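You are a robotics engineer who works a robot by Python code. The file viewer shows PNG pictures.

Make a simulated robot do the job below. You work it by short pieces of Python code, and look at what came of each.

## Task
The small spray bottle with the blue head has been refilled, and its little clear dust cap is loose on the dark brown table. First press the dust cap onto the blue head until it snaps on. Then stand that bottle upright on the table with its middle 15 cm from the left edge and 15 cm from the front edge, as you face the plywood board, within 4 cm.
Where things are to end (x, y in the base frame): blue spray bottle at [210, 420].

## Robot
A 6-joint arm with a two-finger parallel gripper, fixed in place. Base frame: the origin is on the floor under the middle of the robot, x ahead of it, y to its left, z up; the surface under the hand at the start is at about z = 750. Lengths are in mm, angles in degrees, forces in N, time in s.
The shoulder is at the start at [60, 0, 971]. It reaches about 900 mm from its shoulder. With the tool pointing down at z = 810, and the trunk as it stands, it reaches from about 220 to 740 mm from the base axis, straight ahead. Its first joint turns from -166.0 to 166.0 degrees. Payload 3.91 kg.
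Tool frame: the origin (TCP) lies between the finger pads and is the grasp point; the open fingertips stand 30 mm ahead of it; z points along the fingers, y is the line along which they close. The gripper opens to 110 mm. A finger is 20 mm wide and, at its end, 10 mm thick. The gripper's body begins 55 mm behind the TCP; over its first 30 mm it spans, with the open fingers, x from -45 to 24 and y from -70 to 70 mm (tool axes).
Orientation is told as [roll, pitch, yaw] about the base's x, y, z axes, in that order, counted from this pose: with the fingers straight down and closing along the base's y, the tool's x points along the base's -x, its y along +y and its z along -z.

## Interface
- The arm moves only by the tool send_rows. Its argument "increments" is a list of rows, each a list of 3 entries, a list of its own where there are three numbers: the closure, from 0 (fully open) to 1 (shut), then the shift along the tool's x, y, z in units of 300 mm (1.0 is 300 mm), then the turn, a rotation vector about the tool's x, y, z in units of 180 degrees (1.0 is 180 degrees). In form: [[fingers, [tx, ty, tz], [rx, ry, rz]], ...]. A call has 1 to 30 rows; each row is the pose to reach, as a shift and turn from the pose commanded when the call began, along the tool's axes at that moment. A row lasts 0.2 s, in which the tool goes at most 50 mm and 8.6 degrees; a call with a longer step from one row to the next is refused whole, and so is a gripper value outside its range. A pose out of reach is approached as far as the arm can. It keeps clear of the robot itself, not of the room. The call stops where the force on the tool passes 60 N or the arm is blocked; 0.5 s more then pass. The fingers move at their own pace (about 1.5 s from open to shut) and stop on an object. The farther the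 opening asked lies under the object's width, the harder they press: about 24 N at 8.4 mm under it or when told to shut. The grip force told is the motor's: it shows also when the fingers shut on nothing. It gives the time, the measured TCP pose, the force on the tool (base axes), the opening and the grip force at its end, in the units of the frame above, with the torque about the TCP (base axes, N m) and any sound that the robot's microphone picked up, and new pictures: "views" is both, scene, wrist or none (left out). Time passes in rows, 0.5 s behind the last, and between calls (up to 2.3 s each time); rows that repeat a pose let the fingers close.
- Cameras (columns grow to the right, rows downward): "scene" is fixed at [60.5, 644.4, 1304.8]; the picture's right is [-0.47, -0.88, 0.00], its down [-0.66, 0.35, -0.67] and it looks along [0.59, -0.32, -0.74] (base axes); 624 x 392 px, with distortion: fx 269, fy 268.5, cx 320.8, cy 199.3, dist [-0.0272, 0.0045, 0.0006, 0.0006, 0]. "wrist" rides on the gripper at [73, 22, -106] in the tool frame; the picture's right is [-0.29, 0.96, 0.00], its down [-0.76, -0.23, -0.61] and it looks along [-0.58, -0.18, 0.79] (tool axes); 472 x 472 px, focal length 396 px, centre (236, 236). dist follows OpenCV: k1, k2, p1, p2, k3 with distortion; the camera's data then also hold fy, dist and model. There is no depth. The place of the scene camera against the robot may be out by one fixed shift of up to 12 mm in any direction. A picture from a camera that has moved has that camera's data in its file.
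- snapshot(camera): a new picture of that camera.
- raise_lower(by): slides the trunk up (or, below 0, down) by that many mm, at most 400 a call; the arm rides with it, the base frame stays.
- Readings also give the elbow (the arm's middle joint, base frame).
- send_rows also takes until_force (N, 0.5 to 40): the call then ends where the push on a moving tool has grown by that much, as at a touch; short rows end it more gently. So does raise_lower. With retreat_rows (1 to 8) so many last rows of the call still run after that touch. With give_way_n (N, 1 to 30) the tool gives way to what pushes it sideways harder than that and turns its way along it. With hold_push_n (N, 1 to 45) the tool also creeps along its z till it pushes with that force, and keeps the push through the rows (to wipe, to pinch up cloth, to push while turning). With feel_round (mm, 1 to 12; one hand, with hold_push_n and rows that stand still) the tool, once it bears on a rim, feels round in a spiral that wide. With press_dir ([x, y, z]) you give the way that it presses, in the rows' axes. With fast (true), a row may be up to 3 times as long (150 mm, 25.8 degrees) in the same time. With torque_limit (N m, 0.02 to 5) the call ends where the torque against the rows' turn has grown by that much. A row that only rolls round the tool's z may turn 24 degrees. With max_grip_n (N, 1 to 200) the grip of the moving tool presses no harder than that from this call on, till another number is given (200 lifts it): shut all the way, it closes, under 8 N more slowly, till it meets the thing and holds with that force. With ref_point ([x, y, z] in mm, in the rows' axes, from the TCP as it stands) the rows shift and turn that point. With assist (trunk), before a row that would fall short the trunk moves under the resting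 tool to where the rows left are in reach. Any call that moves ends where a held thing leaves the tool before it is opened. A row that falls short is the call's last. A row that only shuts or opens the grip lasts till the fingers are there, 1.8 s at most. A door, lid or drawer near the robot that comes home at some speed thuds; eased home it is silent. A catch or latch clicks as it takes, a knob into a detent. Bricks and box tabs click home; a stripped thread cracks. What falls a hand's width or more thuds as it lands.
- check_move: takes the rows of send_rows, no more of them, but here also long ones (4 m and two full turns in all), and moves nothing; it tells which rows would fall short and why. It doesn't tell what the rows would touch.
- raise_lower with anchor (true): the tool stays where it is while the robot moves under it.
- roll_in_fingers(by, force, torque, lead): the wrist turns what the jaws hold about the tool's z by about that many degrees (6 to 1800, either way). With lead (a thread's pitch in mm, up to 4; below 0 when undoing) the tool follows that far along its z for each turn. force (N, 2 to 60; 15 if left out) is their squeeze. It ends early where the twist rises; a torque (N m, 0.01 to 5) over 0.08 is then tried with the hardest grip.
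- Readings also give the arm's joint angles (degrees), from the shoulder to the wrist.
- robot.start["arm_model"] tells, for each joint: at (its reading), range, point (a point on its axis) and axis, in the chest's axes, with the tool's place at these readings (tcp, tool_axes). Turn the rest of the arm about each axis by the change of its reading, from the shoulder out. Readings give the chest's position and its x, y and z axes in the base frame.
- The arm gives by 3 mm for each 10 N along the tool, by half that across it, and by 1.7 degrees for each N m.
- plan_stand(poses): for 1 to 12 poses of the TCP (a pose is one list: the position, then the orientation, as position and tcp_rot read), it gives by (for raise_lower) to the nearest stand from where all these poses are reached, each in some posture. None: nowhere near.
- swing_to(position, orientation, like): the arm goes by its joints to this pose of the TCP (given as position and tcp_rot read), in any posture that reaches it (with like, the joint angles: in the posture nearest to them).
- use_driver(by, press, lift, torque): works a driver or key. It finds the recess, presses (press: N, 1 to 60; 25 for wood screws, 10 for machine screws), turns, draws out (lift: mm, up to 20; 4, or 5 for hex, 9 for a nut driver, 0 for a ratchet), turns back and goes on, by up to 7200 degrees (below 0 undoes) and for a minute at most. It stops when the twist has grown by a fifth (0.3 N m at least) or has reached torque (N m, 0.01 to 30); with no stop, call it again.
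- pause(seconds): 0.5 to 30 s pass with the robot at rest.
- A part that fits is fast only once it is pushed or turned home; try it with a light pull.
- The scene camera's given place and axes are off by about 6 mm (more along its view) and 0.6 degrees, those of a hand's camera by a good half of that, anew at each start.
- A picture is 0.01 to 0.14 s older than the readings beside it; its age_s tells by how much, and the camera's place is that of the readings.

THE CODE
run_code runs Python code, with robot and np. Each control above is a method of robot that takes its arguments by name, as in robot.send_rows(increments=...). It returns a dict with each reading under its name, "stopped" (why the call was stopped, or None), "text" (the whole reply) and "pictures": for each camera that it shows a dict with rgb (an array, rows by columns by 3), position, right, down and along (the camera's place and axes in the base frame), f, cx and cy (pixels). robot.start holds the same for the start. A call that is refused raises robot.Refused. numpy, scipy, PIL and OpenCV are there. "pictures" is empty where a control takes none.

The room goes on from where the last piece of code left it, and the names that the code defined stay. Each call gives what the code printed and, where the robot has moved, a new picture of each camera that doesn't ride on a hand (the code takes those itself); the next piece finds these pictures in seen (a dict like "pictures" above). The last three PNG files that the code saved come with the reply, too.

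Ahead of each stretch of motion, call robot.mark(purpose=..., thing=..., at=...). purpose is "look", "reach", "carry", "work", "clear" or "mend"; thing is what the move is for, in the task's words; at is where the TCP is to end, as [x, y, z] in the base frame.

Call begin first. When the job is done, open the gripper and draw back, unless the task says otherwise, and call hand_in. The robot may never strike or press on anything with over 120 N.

Request:
begin()

```text
The code runs in /workdir/runs/start0.
time: 0.0
position: [447.2, 150.3, 1065.7]
tcp_rot: [0.0, -0.1, 0.0]
ft_force: [0.1, -0.1, 0.0]
ft_torque: [0.01, 0.0, 0.02]
grip_width: 110.2
grip_force: 0.1
joint angles: [-21.0, 17.5, 0.0, 77.1, 0.0, 85.3, 21.0]
elbow: [135.8, 29.8, 1324.0]
trunk travel left (down, up): [-411.0, 179.0]
chest position: [0.9, -0.3, 970.6]
chest axes: [[1.0, 0.0004, -0.0005], [-0.0004, 1.0, -0.0007], [0.0005, 0.0007, 1.0]]
at 0 s; pictures: scene
```

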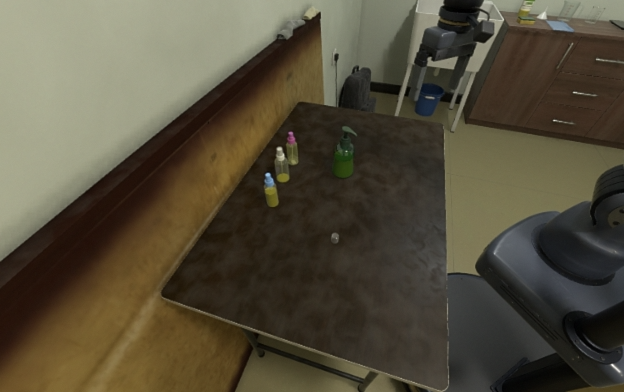

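```python
from PIL import Image
import cv2
print({k:v for k,v in robot.start.items() if k not in('pictures',)})
s=robot.snapshot(camera='scene'); w=robot.snapshot(camera='wrist')
S=s['pictures']['scene']; W=w['pictures']['wrist']
print({k:v for k,v in S.items() if k!='rgb'});print({k:v for k,v in W.items() if k!='rgb'})
Image.fromarray(S['rgb']).resize((1872,1176),Image.BICUBIC).save('s.png')
Image.fromarray(S['rgb']).crop((240,110,380,260)).resize((1120,1200),Image.BICUBIC).save('sz.png')
Image.fromarray(W['rgb']).resize((944,944),Image.BICUBIC).save('w.png')
```

```text
{'stopped': None, 'text': 'time: 0.0\nposition: [447.2, 150.3, 1065.7]\ntcp_rot: [0.0, -0.1, 0.0]\nft_force: [0.1, -0.1, 0.0]\nft_torque: [0.01, 0.0, 0.02]\ngrip_width: 110.2\ngrip_force: 0.1\njoint angles: [-21.0, 17.5, 0.0, 77.1, 0.0, 85.3, 21.0]\nelbow: [135.8, 29.8, 1324.0]\ntrunk travel left (down, up): [-411.0, 179.0]\nchest position: [0.9, -0.3, 970.6]\nchest axes: [[1.0, 0.0004, -0.0005], [-0.0004, 1.0, -0.0007], [0.0005, 0.0007, 1.0]]', 'time': 0.0, 'position': [447.2, 150.3, 1065.7], 'tcp_rot': [0.0, -0.1, 0.0], 'ft_force': [0.1, -0.1, 0.0], 'ft_torque': [0.01, 0.0, 0.02], 'grip_width': 110.2, 'grip_force': 0.1, 'joint angles': [-21.0, 17.5, 0.0, 77.1, 0.0, 85.3, 21.0], 'elbow': [135.8, 29.8, 1324.0], 'trunk travel left (down, up)': [-411.0, 179.0], 'chest position': [0.9, -0.3, 970.6], 'chest axes': [[1.0, 0.0004, -0.0005], [-0.0004, 1.0, -0.0007], [0.0005, 0.0007, 1.0]], 'arm_model': {'at': [-21.03, 17.52, 0.0, 77.14, 0.0, 85.35, 21.0], 'range': [[-164.0, 164.0], [-84.0, 118.0], [0.0, 0.0], [2.0, 152.0], [-164.0, 164.0], [-115.0, 115.0], [-172.0, 172.0]], 'point': [[59.6, -0.6, -165.4], [59.5, -0.7, 0.2], [90.2, 11.0, 104.3], [134.9, 28.1, 356.4], [232.7, 65.7, 317.8], [445.3, 147.4, 299.4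], [445.3, 147.4, 229.4]], 'axis': [[0.0005, 0.0007, -1.0], [-0.3588, 0.9334, 0.0005], [0.0, 0.0, 0.0], [-0.3588, 0.9334, 0.0005], [0.9304, 0.3577, -0.0805], [-0.3588, 0.9334, 0.0004], [0.0004, 0.0006, -1.0]], 'slides': [False, False, False, False, False, False, False], 'tcp': [445.4, 147.5, 94.4], 'tool_axes': [[-1.0, -0.0005, -0.0004], [-0.0005, 1.0, 0.0006], [0.0004, 0.0006, -1.0]]}}
{'position': array([  60.5,  644.4, 1304.8]), 'right': array([-0.4724, -0.8814,  0.    ]), 'down': array([-0.6552,  0.3512, -0.6688]), 'along': array([ 0.5895, -0.316 , -0.7434]), 'f': 269.0, 'cx': 320.8, 'cy': 199.3, 'fy': 268.5, 'dist': array([-0.0272,  0.0045,  0.0006,  0.0006,  0.    ]), 'model': 'radial', 'age_s': 0.047}
{'position': array([ 374. ,  171.1, 1170.6]), 'right': array([ 2.892e-01,  9.573e-01, -3.000e-04]), 'down': array([ 0.7601, -0.2294,  0.608 ]), 'along': array([ 0.582 , -0.1761, -0.794 ]), 'f': 395.5, 'cx': 236.0, 'cy': 236.0, 'age_s': 0.046}
at 0 s; pictures: s.png, sz.png, w.png
```

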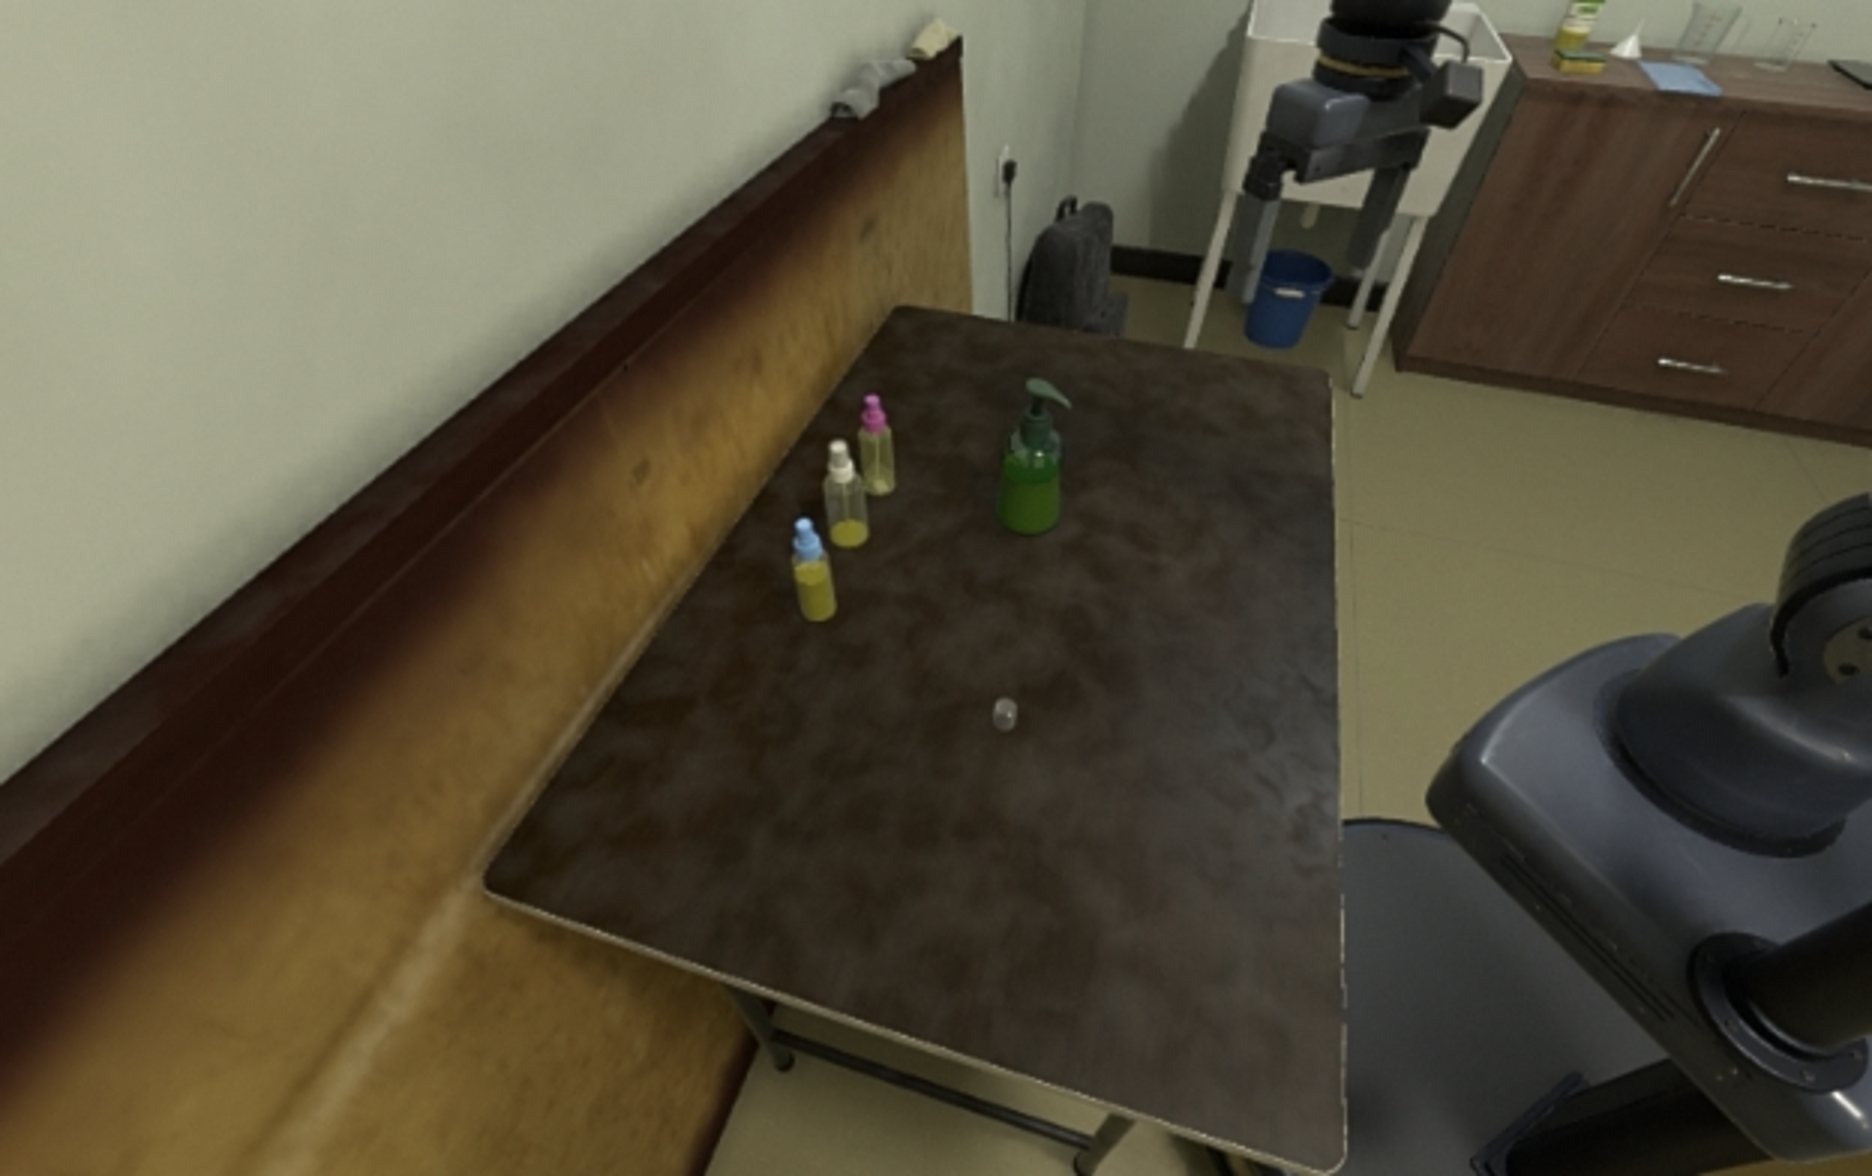

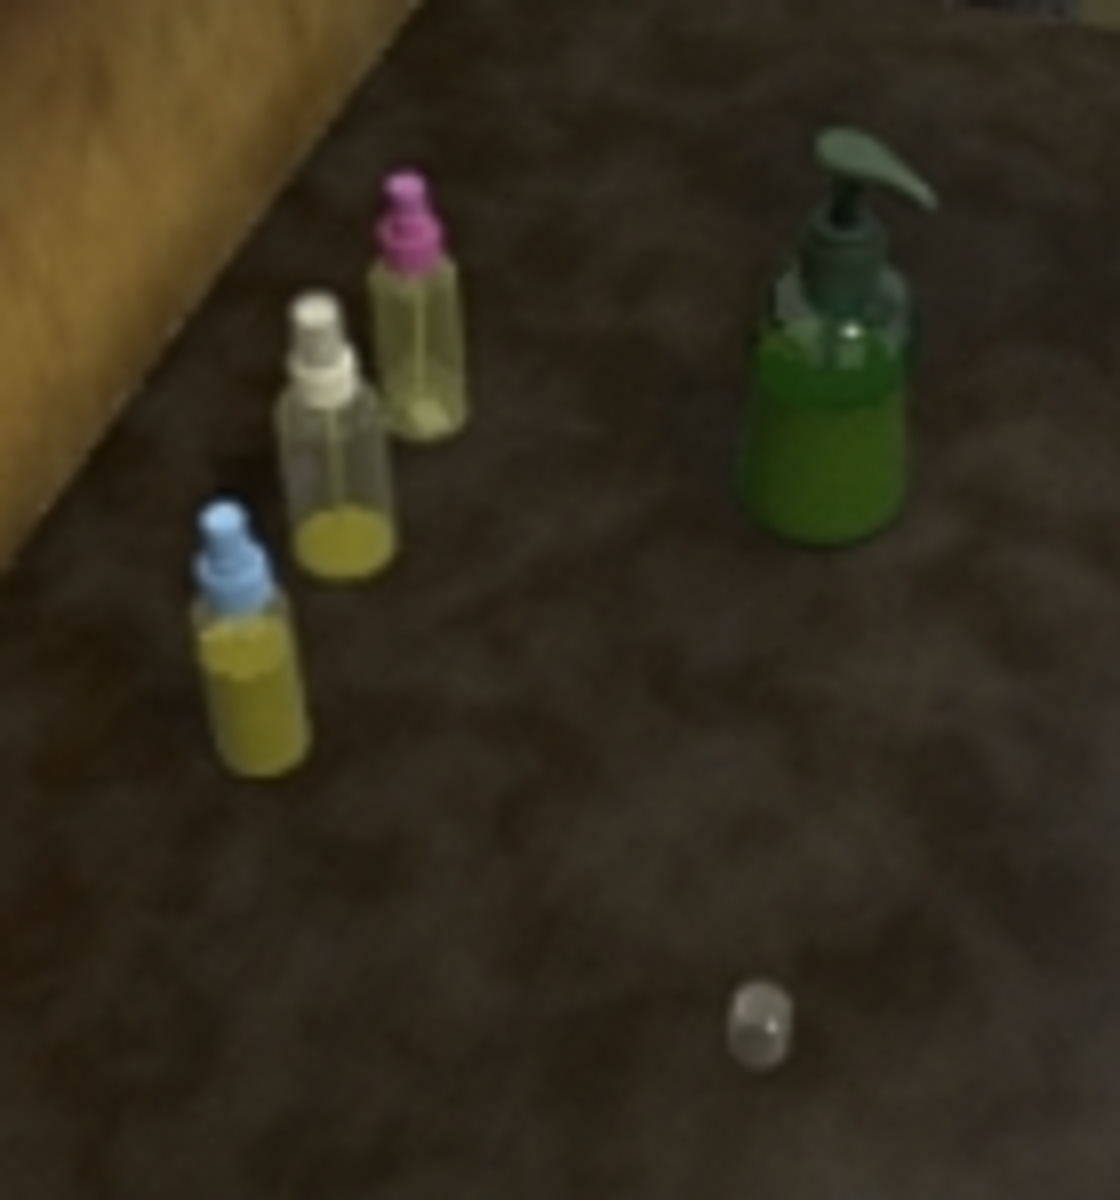

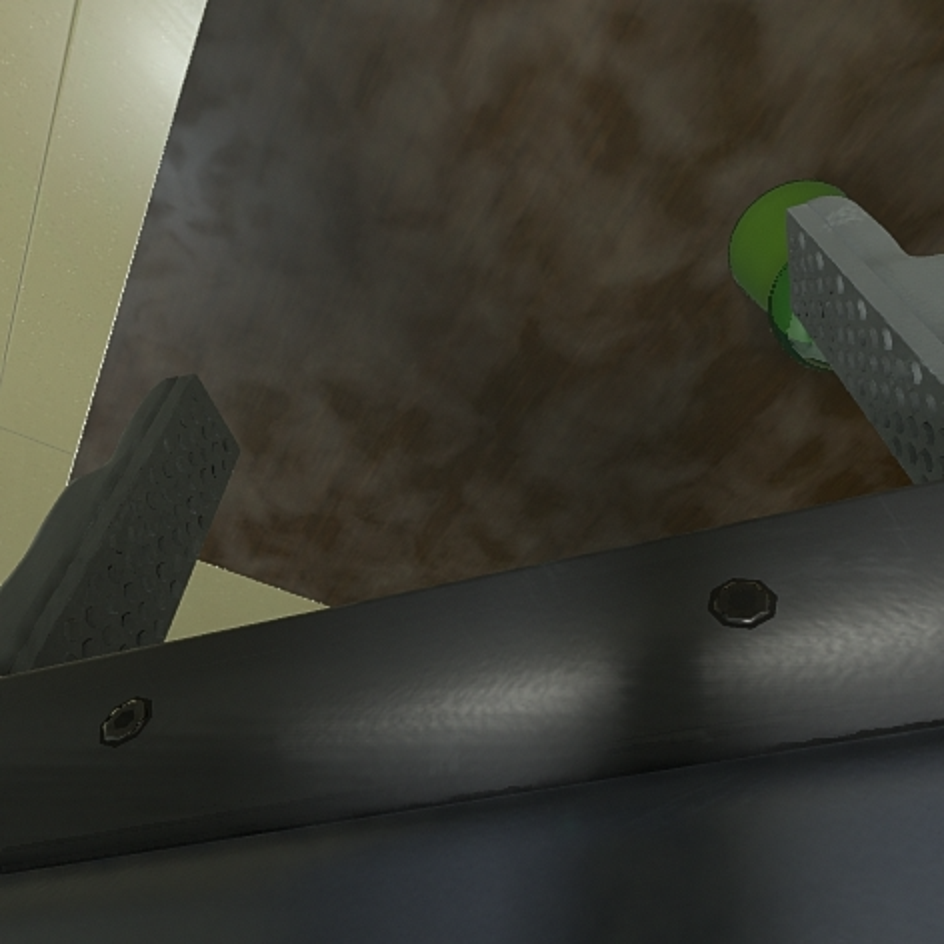

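```python
from scipy.spatial.transform import Rotation as Rot
def ray(C,u,v):
    if 'dist' in C:
        K=np.array([[C['f'],0,C['cx']],[0,C.get('fy',C['f']),C['cy']],[0,0,1]])
        x,y=cv2.undistortPoints(np.array([[[u,v]]],float),K,np.array(C['dist']))[0,0]
    else: x,y=(u-C['cx'])/C['f'],(v-C['cy'])/C['f']
    d=np.array(C['along'])+x*np.array(C['right'])+y*np.array(C['down'])
    return np.array(C['position']),d/np.linalg.norm(d)
def onz(C,u,v,z):
    p,d=ray(C,u,v); return p+d*(z-p[2])/d[2]
def proj(C,P):
    P=np.atleast_2d(P)-C['position']
    X=np.stack([P@C['right'],P@C['down'],P@C['along']],1)
    K=np.array([[C['f'],0,C['cx']],[0,C.get('fy',C['f']),C['cy']],[0,0,1]])
    return cv2.projectPoints(X,np.zeros(3),np.zeros(3),K,np.array(C.get('dist',np.zeros(5)),float))[0][:,0]
np.set_printoptions(precision=2,suppress=True)
z2=lambda x,y:(240+x/8-.5,110+y/8-.5)
for n,p in dict(cap=(759,1045),blue=(265,738),white=(346,543),pink=(425,410),soap=(825,485)).items(): print(n,onz(S,*z2(*p),750))
for n,p in dict(c1=(480,890),c2=(1348,1180),c3=(1330,372),c4=(897,305),e=(1338,700)).items(): print(n,onz(S,p[0]/3-.5,p[1]/3-.5,750))
for z in (840,850,860,870,880): print(z,onz(S,*z2(223,516),z))
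for z in (765,770,775,780): print(z,onz(S,*z2(761,1003),z))
```

```text
cap [366.42 442.82 750.  ]
blue [555.14 529.84 750.  ]
white [632.41 467.26 750.  ]
pink [689.  409.5 750. ]
soap [575.36 292.23 750.  ]
c1 [418.53 839.83 750.  ]
c2 [  6.97 426.26 750.  ]
c3 [ 622.38 -176.71  750.  ]
c4 [1029.39  230.42  750.  ]
e [253.11 186.61 750.  ]
840 [569.78 525.65 840.  ]
850 [558.82 528.21 850.  ]
860 [547.86 530.76 860.  ]
870 [536.91 533.32 870.  ]
880 [525.95 535.87 880.  ]
765 [370.86 440.19 765.  ]
770 [367.99 442.08 770.  ]
775 [365.11 443.98 775.  ]
780 [362.24 445.87 780.  ]
at 0 s; pictures: none, as the robot has not moved
```

```python
R0=np.diag([-1.,1,-1])
def Rof(rpy): return Rot.from_euler('xyz',rpy,degrees=True).as_matrix()@R0
cmd={'p':np.array(robot.start['position'],float),'R':Rof(robot.start['tcp_rot']),'g':0.0}
def mkrows(poses):
    return [[float(g),list(map(float,cmd['R'].T@(p-cmd['p'])/300)),list(map(float,Rot.from_matrix(cmd['R'].T@R).as_rotvec()/np.pi))] for p,R,g in poses]
def line(p,R=None,g=None,step=40,ang=7,nmin=2):
    p=np.array(p,float);R=cmd['R'] if R is None else R;g=cmd['g'] if g is None else g
    rv=Rot.from_matrix(cmd['R'].T@R).as_rotvec()
    n=int(max(nmin,np.ceil(np.linalg.norm(p-cmd['p'])*1.571/step),np.ceil(np.degrees(np.linalg.norm(rv))*1.571/ang)))
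    out=[]
    for i in range(1,n+1):
        s=(1-np.cos(np.pi*i/n))/2
        out.append((cmd['p']+s*(p-cmd['p']),cmd['R']@Rot.from_rotvec(rv*s).as_matrix(),cmd['g']+(g-cmd['g'])*i/n))
    return out
def go(poses,**k):
    r=robot.send_rows(increments=mkrows(poses),**k)
    cmd['p'],cmd['R'],cmd['g']=poses[-1]
    print(r['text'])
    return r
for tilt in (20,25,30):
    o=[0,-tilt,47];R=Rof(o);z=R[:,2]
    P=[np.array([366,443,764])-20*z,np.array([555,530,845])-20*z,np.array([555,530,900])-20*z,np.array([210,420,845])-20*z]
    print(tilt,robot.plan_stand(poses=[list(map(float,p))+o for p in P])['text'])
    print(robot.check_move(increments=mkrows([(p,R,0.5) for p in P]))['text'])
Image.fromarray(S['rgb']).crop((323,226,347,250)).resize((960,960),Image.BICUBIC).point(lambda v:min(255,v*1.8)).save('sz.png')
```

```text
20 by: 100.0
every row is in reach
25 by: 100.0
every row is in reach
30 by: 100.0
every row is in reach
at 0 s; pictures: scene, sz.png
```

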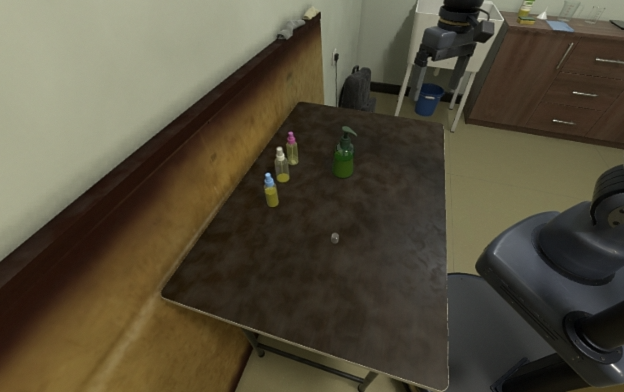

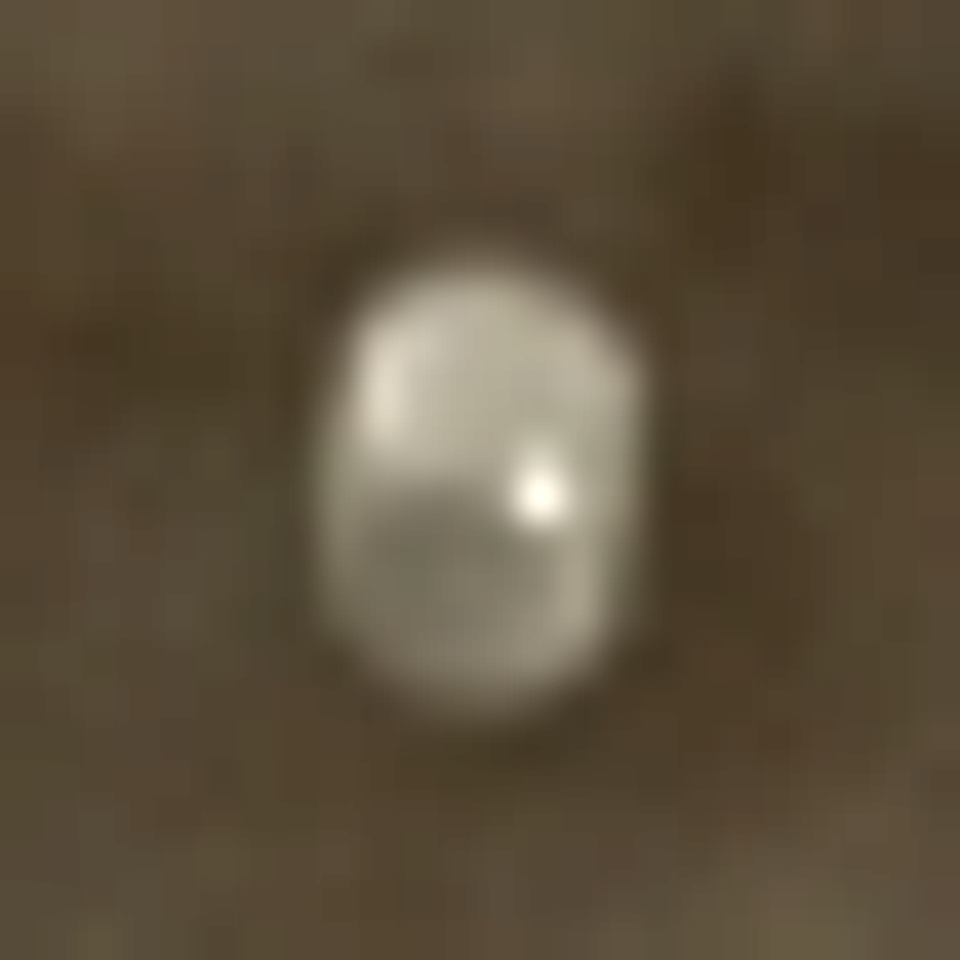

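```python
for tilt in (22,):
    o=[0,-tilt,47];R=Rof(o);z=R[:,2]
    P=[np.array([366,443,764])-140*z,np.array([366,443,764])-20*z,np.array([555,530,845])-20*z,np.array([555,530,900])-20*z,np.array([210,420,845])-20*z,np.array([210,420,945])-20*z]
    for p in P:
        print(p,robot.plan_stand(poses=[list(map(float,p))+o])['text'],robot.check_move(increments=mkrows([(p,R,0.5)]))['text'])
for z in (800,850,900,950): print(onz(S,477,265,z),onz(S,600,385,z))
```

```text
[330.23 404.64 893.81] by: 0.0 every row is in reach
[360.89 437.52 782.54] by: 0.0 every row is in reach
[549.89 524.52 863.54] by: 0.0 every row is in reach
[549.89 524.52 918.54] by: 100.0 every row is in reach
[204.89 414.52 863.54] by: 0.0 every row is in reach
[204.89 414.52 963.54] by: 0.0 every row is in reach
[144.46 230.01 800.  ] [-97.79 227.04 800.  ]
[136.14 271.06 850.  ] [-82.11 268.38 850.  ]
[127.82 312.1  900.  ] [-66.43 309.72 900.  ]
[119.51 353.15 950.  ] [-50.75 351.06 950.  ]
at 0 s; pictures: scene
```

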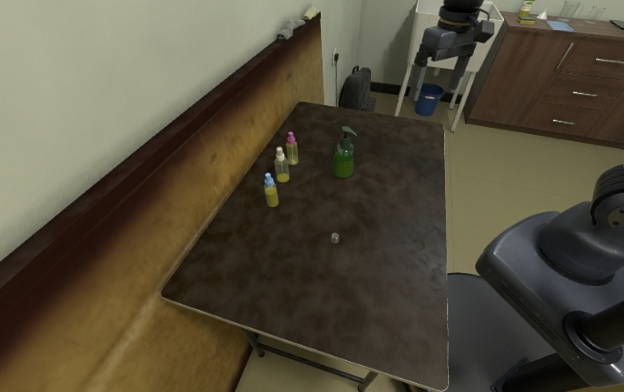

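```python
o=[0,-25,47];RG=Rof(o);zt=RG[:,2]
cap0=np.array([366,443,764.])
p=cap0-130*zt
robot.mark(purpose='reach',thing='clear dust cap',at=list(map(float,cap0-22*zt)))
r1=go(line(p,RG,0.55),views='both')
W1=r1['pictures']['wrist'];S1=r1['pictures']['scene']
Image.fromarray(W1['rgb']).resize((1416,1416),Image.BICUBIC).save('w.png')
print(proj(W1,[[366,443,750],[366,443,773],[555,530,750],[555,530,853]])*3)
```

```text
time: 3.9
position: [324.8, 401.0, 882.6]
tcp_rot: [0.0, -24.7, 47.2]
ft_force: [-0.2, 1.0, -0.2]
ft_torque: [-0.01, 0.0, -0.01]
grip_width: 49.4
grip_force: 0.1
joint angles: [-58.3, 29.3, 0.0, 99.5, -10.0, 27.1, 19.1]
elbow: [138.2, 128.0, 1303.2]
joints allow a turn about the tool's z of: [150.0, -190.0]
trunk travel left (down, up): [-411.0, 179.0]
chest position: [0.6, 0.2, 970.6]
chest axes: [[1.0, 0.0, -0.0002], [0.0, 1.0, -0.0012], [0.0002, 0.0012, 1.0]]
[[ 708.18  249.83]
 [ 722.45  330.09]
 [ 636.47  729.88]
 [ 666.86 1016.75]]
at 4 s; pictures: scene, w.png
```

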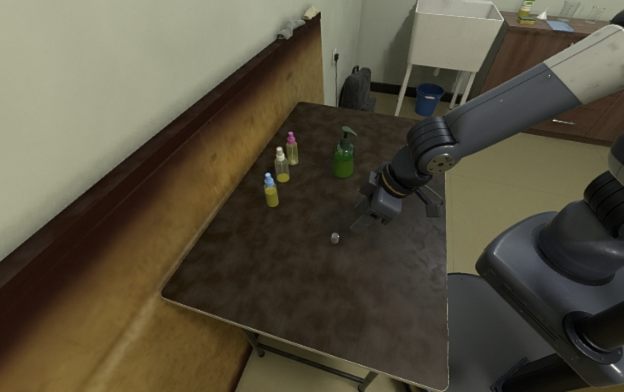

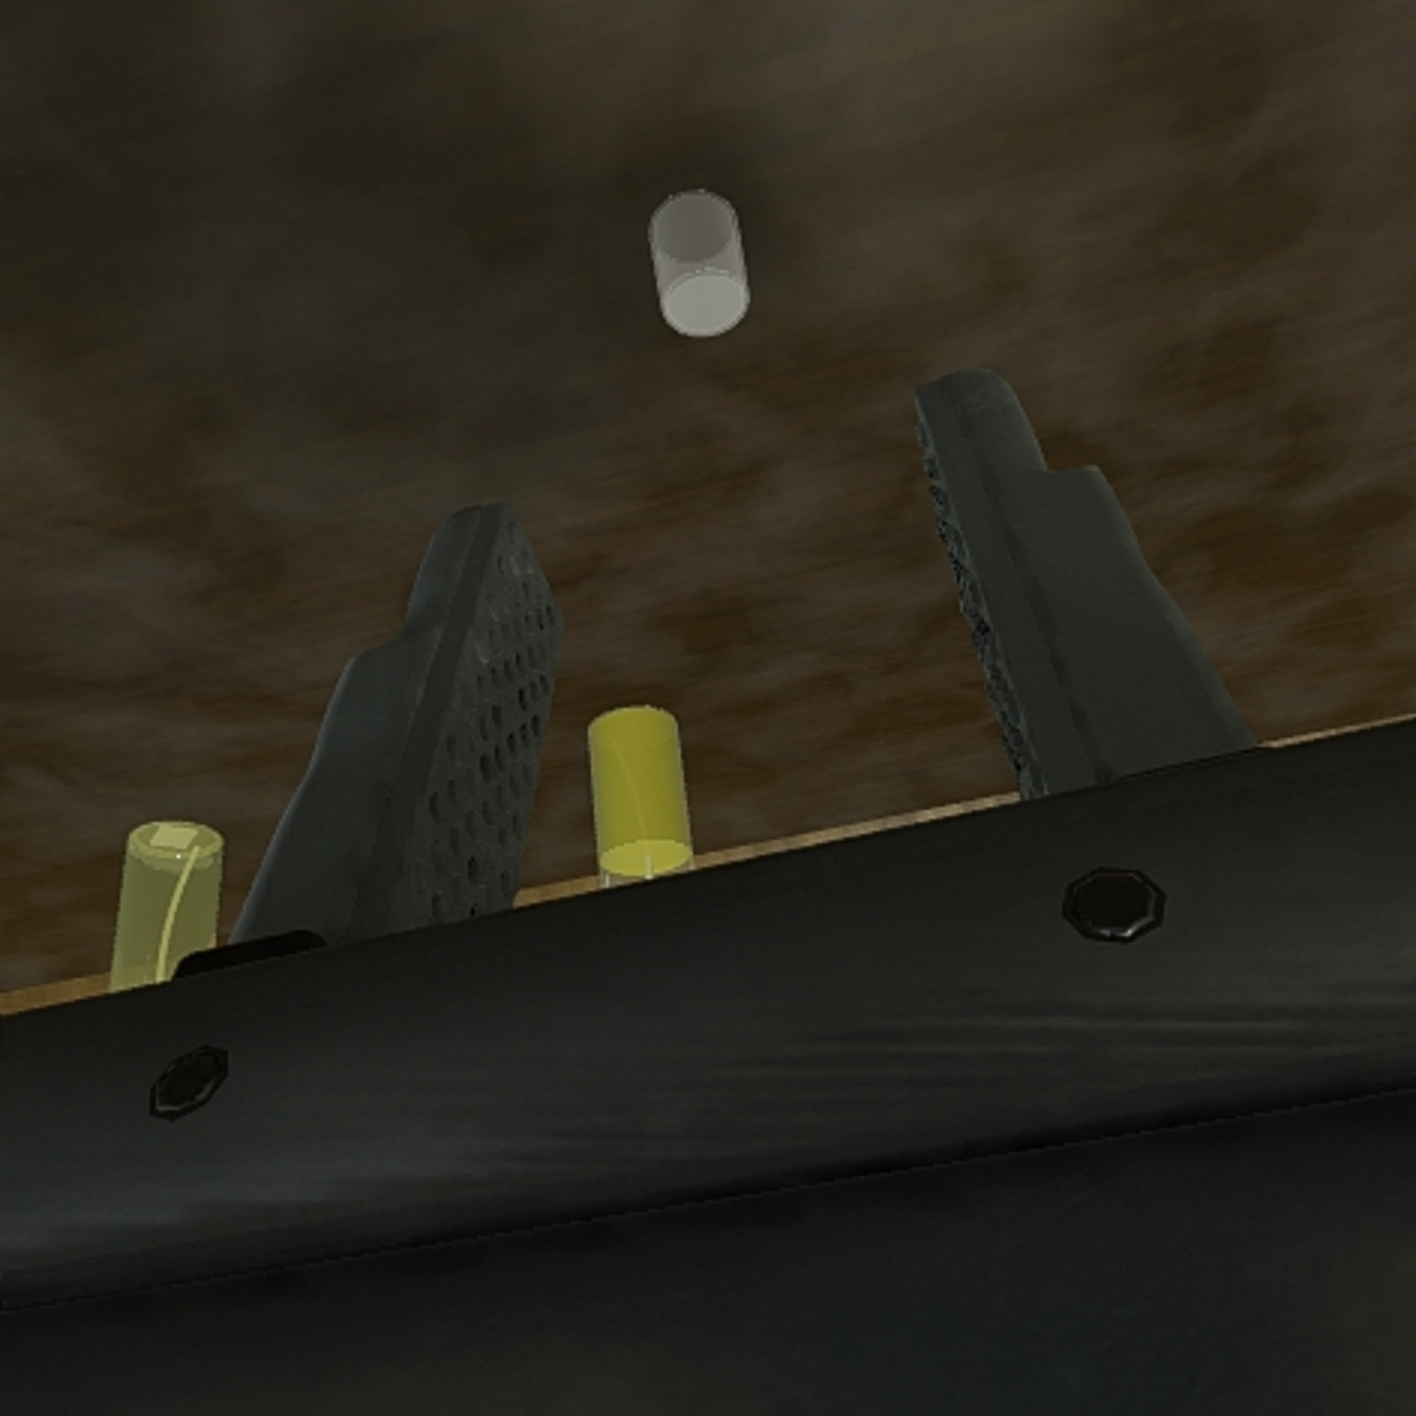

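```python
from PIL import ImageDraw
def zoom(C,box,k,name,curves=(),gain=1.5,pts=()):
    im=Image.fromarray(C['rgb']).crop(box).resize(((box[2]-box[0])*k,(box[3]-box[1])*k),Image.BICUBIC).point(lambda v:min(255,v*gain))
    d=ImageDraw.Draw(im)
    for c in curves:
        q=(proj(C,c)+OFF-np.array(box[:2]))*k
        for a in q: d.ellipse([a[0]-1.5,a[1]-1.5,a[0]+1.5,a[1]+1.5],fill=(255,0,0))
    im.save(name)
OFF=0.0
def circ(c,r,n=48):
    t=np.linspace(0,2*np.pi,n,endpoint=False);return np.array(c)+r*np.stack([np.cos(t),np.sin(t),0*t],1)
def tri(rays):
    A=sum(np.eye(3)-np.outer(d,d) for p,d in rays);b=sum((np.eye(3)-np.outer(d,d))@p for p,d in rays)
    x=np.linalg.solve(A,b);return x,[round(float(np.linalg.norm(np.cross(x-p,d))),2) for p,d in rays]
zoom(W1,(200,55,266,121),16,'a.png')
zoom(W1,(130,110,350,310),6,'b.png',gain=2)
print({k:v for k,v in W1.items() if k!='rgb'})
print(tri([ray(W1,699.5/3,263/3),ray(S,323+483/40,226+488/40)]))
print(tri([ray(W1,633/3,728/3),ray(S,240+265/8,110+738/8)]))
print(tri([ray(W1,176/3,840/3),ray(S,240+425/8,110+412/8)]))
for z in (745,750,755):print(onz(W1,694/3,226/3,z),onz(W1,633/3,728/3,z))
```

```text
{'position': array([235.6, 333.3, 948.6]), 'right': array([-0.52,  0.84,  0.12]), 'down': array([0.47, 0.16, 0.87]), 'along': array([ 0.71,  0.51, -0.48]), 'f': 395.5, 'cx': 236.0, 'cy': 236.0, 'age_s': 0.024}
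(array([367.03, 440.5 , 754.93]), [0.59, 0.59])
(array([554.35, 528.77, 749.15]), [0.67, 0.67])
(array([692.7 , 405.12, 746.64]), [3.44, 3.44])
[365.5  439.94 745.  ] [562.14 533.01 745.  ]
[362.31 437.32 750.  ] [554.12 528.1  750.  ]
[359.12 434.7  755.  ] [546.1 523.2 755. ]
at 4 s; pictures: a.png, b.png
```

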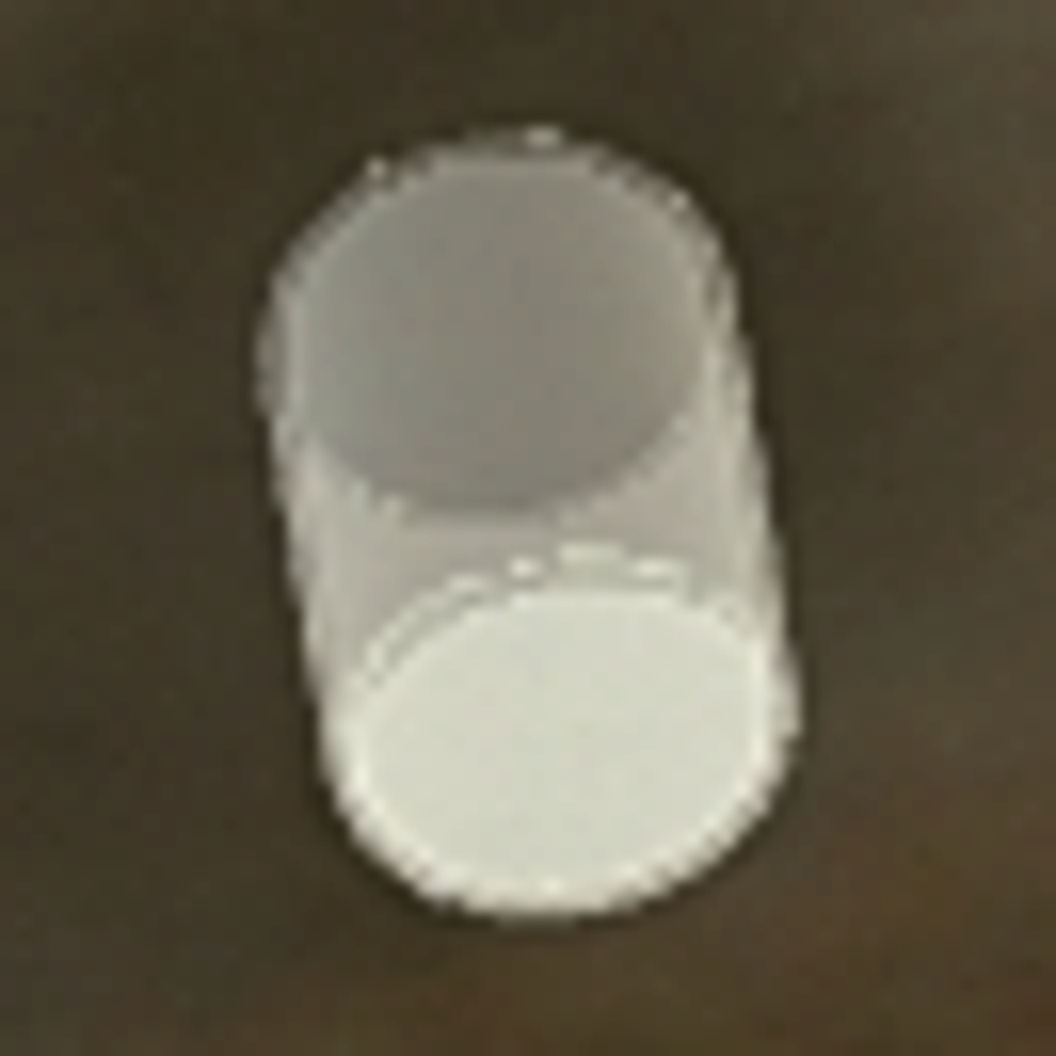

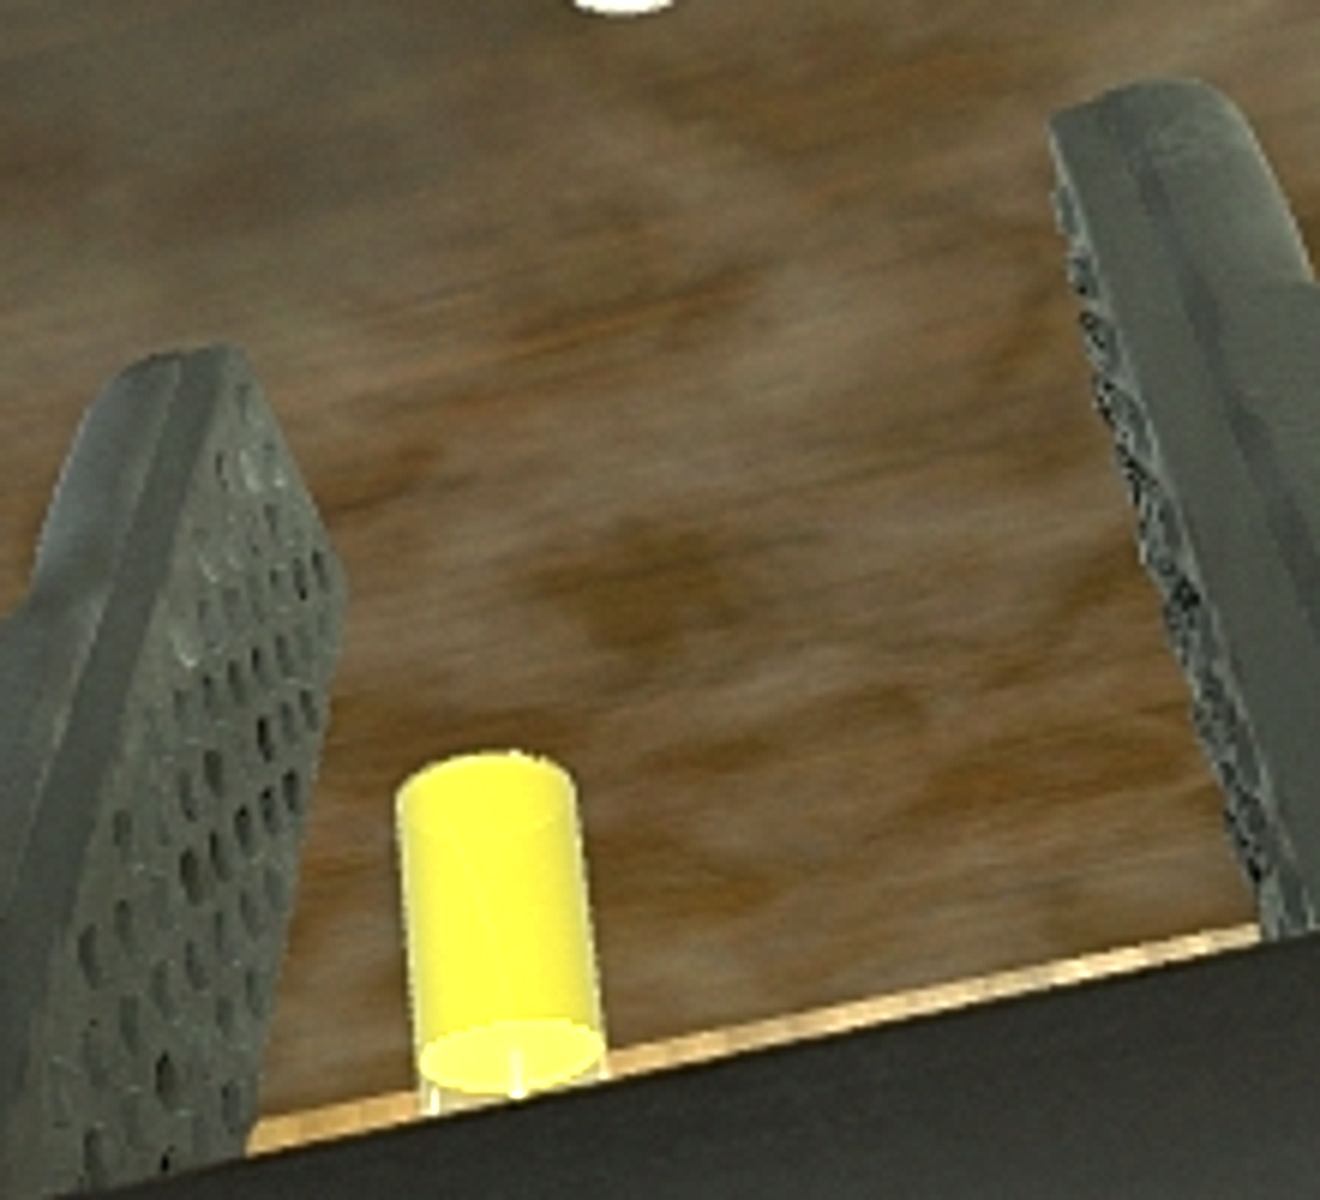

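```python
def T(r): return np.array(r['position'],float),Rof(r['tcp_rot'])
def intool(C,r):
    p,R=T(r);D=dict(C);D['position']=R.T@(C['position']-p)
    for k in('right','down','along'):D[k]=R.T@C[k]
    return D
Wt=intool(W1,r1);print({k:np.round(v,4).tolist() for k,v in Wt.items() if k!='rgb'})
print({k:np.round(v,4).tolist() for k,v in intool(W,robot.start).items() if k!='rgb'})
obs=[([10,-24.7,30],(169.7,167.5)),([-10,-24.7,30],(187.8,208.3)),([10,24.7,30],(304.8,130)),([10,-55.1,30],(97.5,187.5)),([-10,-55.1,30],(120,225)),([10,55.1,30],(393.5,104)),([-10,55.1,30],(395,155))]
for P,u in obs:
    p,d=ray(Wt,*u)
    print(P,u,proj(Wt,P)[0],p+d*(30-p[2])/d[2])
zoom(W,(60,160,160,260),10,'a.png',gain=2);zoom(W,(360,80,460,180),10,'b.png',gain=1.5)
```

```text
{'position': [72.6108, 19.4505, -106.0438], 'right': [-0.2899, 0.9571, -0.0008], 'down': [-0.7593, -0.2305, -0.6085], 'along': [-0.5825, -0.1758, 0.7936], 'f': 395.5, 'cx': 236.0, 'cy': 236.0, 'age_s': 0.024}
{'position': [73.0168, 20.8, -105.0276], 'right': [-0.2892, 0.9573, 0.0008], 'down': [-0.7612, -0.2294, -0.6067], 'along': [-0.5806, -0.1761, 0.795], 'f': 395.5, 'cx': 236.0, 'cy': 236.0, 'age_s': 0.046}
[10, -24.7, 30] (169.7, 167.5) [173.08 170.89] [ 11.72 -25.38  30.  ]
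[-10, -24.7, 30] (187.8, 208.3) [191.55 212.17] [ -7.75 -25.49  30.  ]
[10, 24.7, 30] (304.8, 130) [299.56 135.57] [11.53 26.91 30.  ]
[10, -55.1, 30] (97.5, 187.5) [102.17 190.69] [ 11.85 -56.16  30.  ]
[-10, -55.1, 30] (120, 225) [124.94 229.3 ] [ -7.32 -56.07  30.  ]
[10, 55.1, 30] (393.5, 104) [385.3  111.62] [11.91 57.99 30.  ]
[-10, 55.1, 30] (395, 155) [389.   161.38] [-7.95 57.42 30.  ]
at 4 s; pictures: a.png, b.png
```

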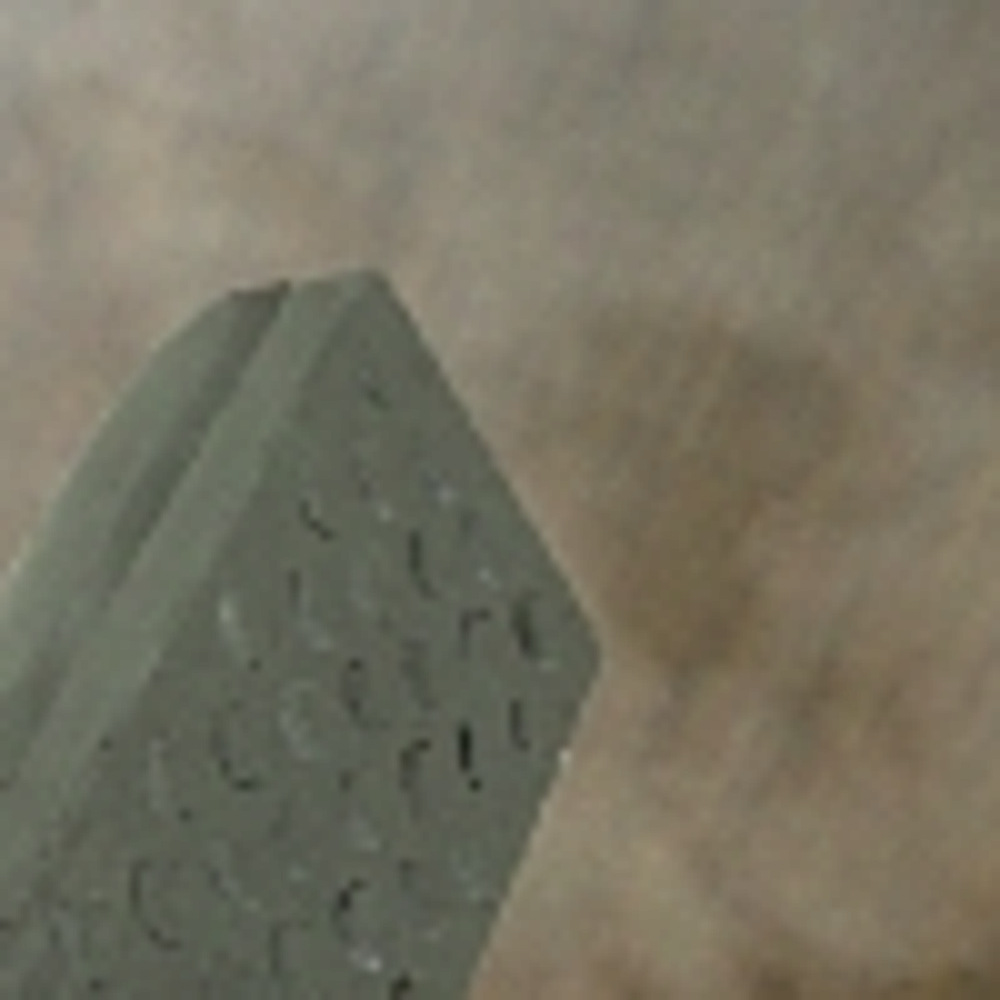

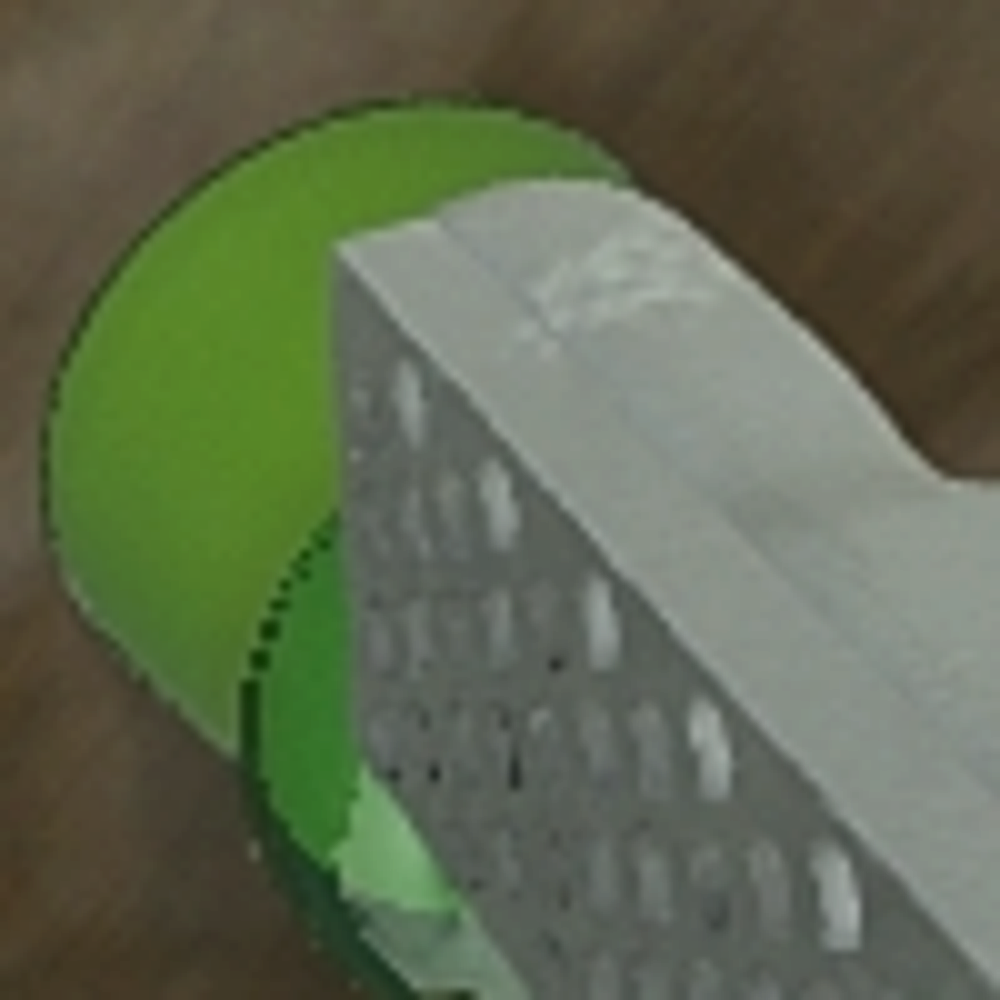

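```python
def camR(C): return np.stack([C['right'],C['down'],C['along']],1)
tip_c=camR(Wt).T@np.array([-69.4,-18.3,133.7])
def tip(C): return C['position']+camR(C)@tip_c
print(tip(W1))
def rel(d,**k): return line(cmd['p']+np.array(d,float),**k)
cmd['p'],cmd['R']=T(r1)
d=np.array([363,437.5,780])-tip(W1)
r2=go(rel(d,g=0.62,step=35),views='both')
W2=r2['pictures']['wrist'];S2=r2['pictures']['scene']
print(cmd['p'],tip(W2),intool(W2,r2)['position'])
Image.fromarray(W2['rgb']).resize((1416,1416),Image.BICUBIC).save('w.png')
```

```text
[329.84 408.13 856.12]
time: 5.2
position: [361.3, 430.7, 806.4]
tcp_rot: [0.1, -25.0, 47.2]
ft_force: [0.1, 0.7, 0.1]
ft_torque: [0.01, 0.03, -0.01]
grip_width: 43.9
grip_force: 0.0
joint angles: [-56.4, 43.3, 0.0, 93.1, -11.5, 19.2, 19.2]
elbow: [185.2, 189.5, 1259.0]
joints allow a turn about the tool's z of: [150.0, -190.0]
trunk travel left (down, up): [-411.0, 179.0]
chest position: [-0.1, 2.0, 970.8]
chest axes: [[1.0, 0.0, -0.0004], [0.0, 1.0, -0.0014], [0.0004, 0.0014, 1.0]]
[357.96 430.37 806.48] [364.42 439.09 778.75] [  73.57   22.   -105.1 ]
at 5 s; pictures: scene, w.png
```

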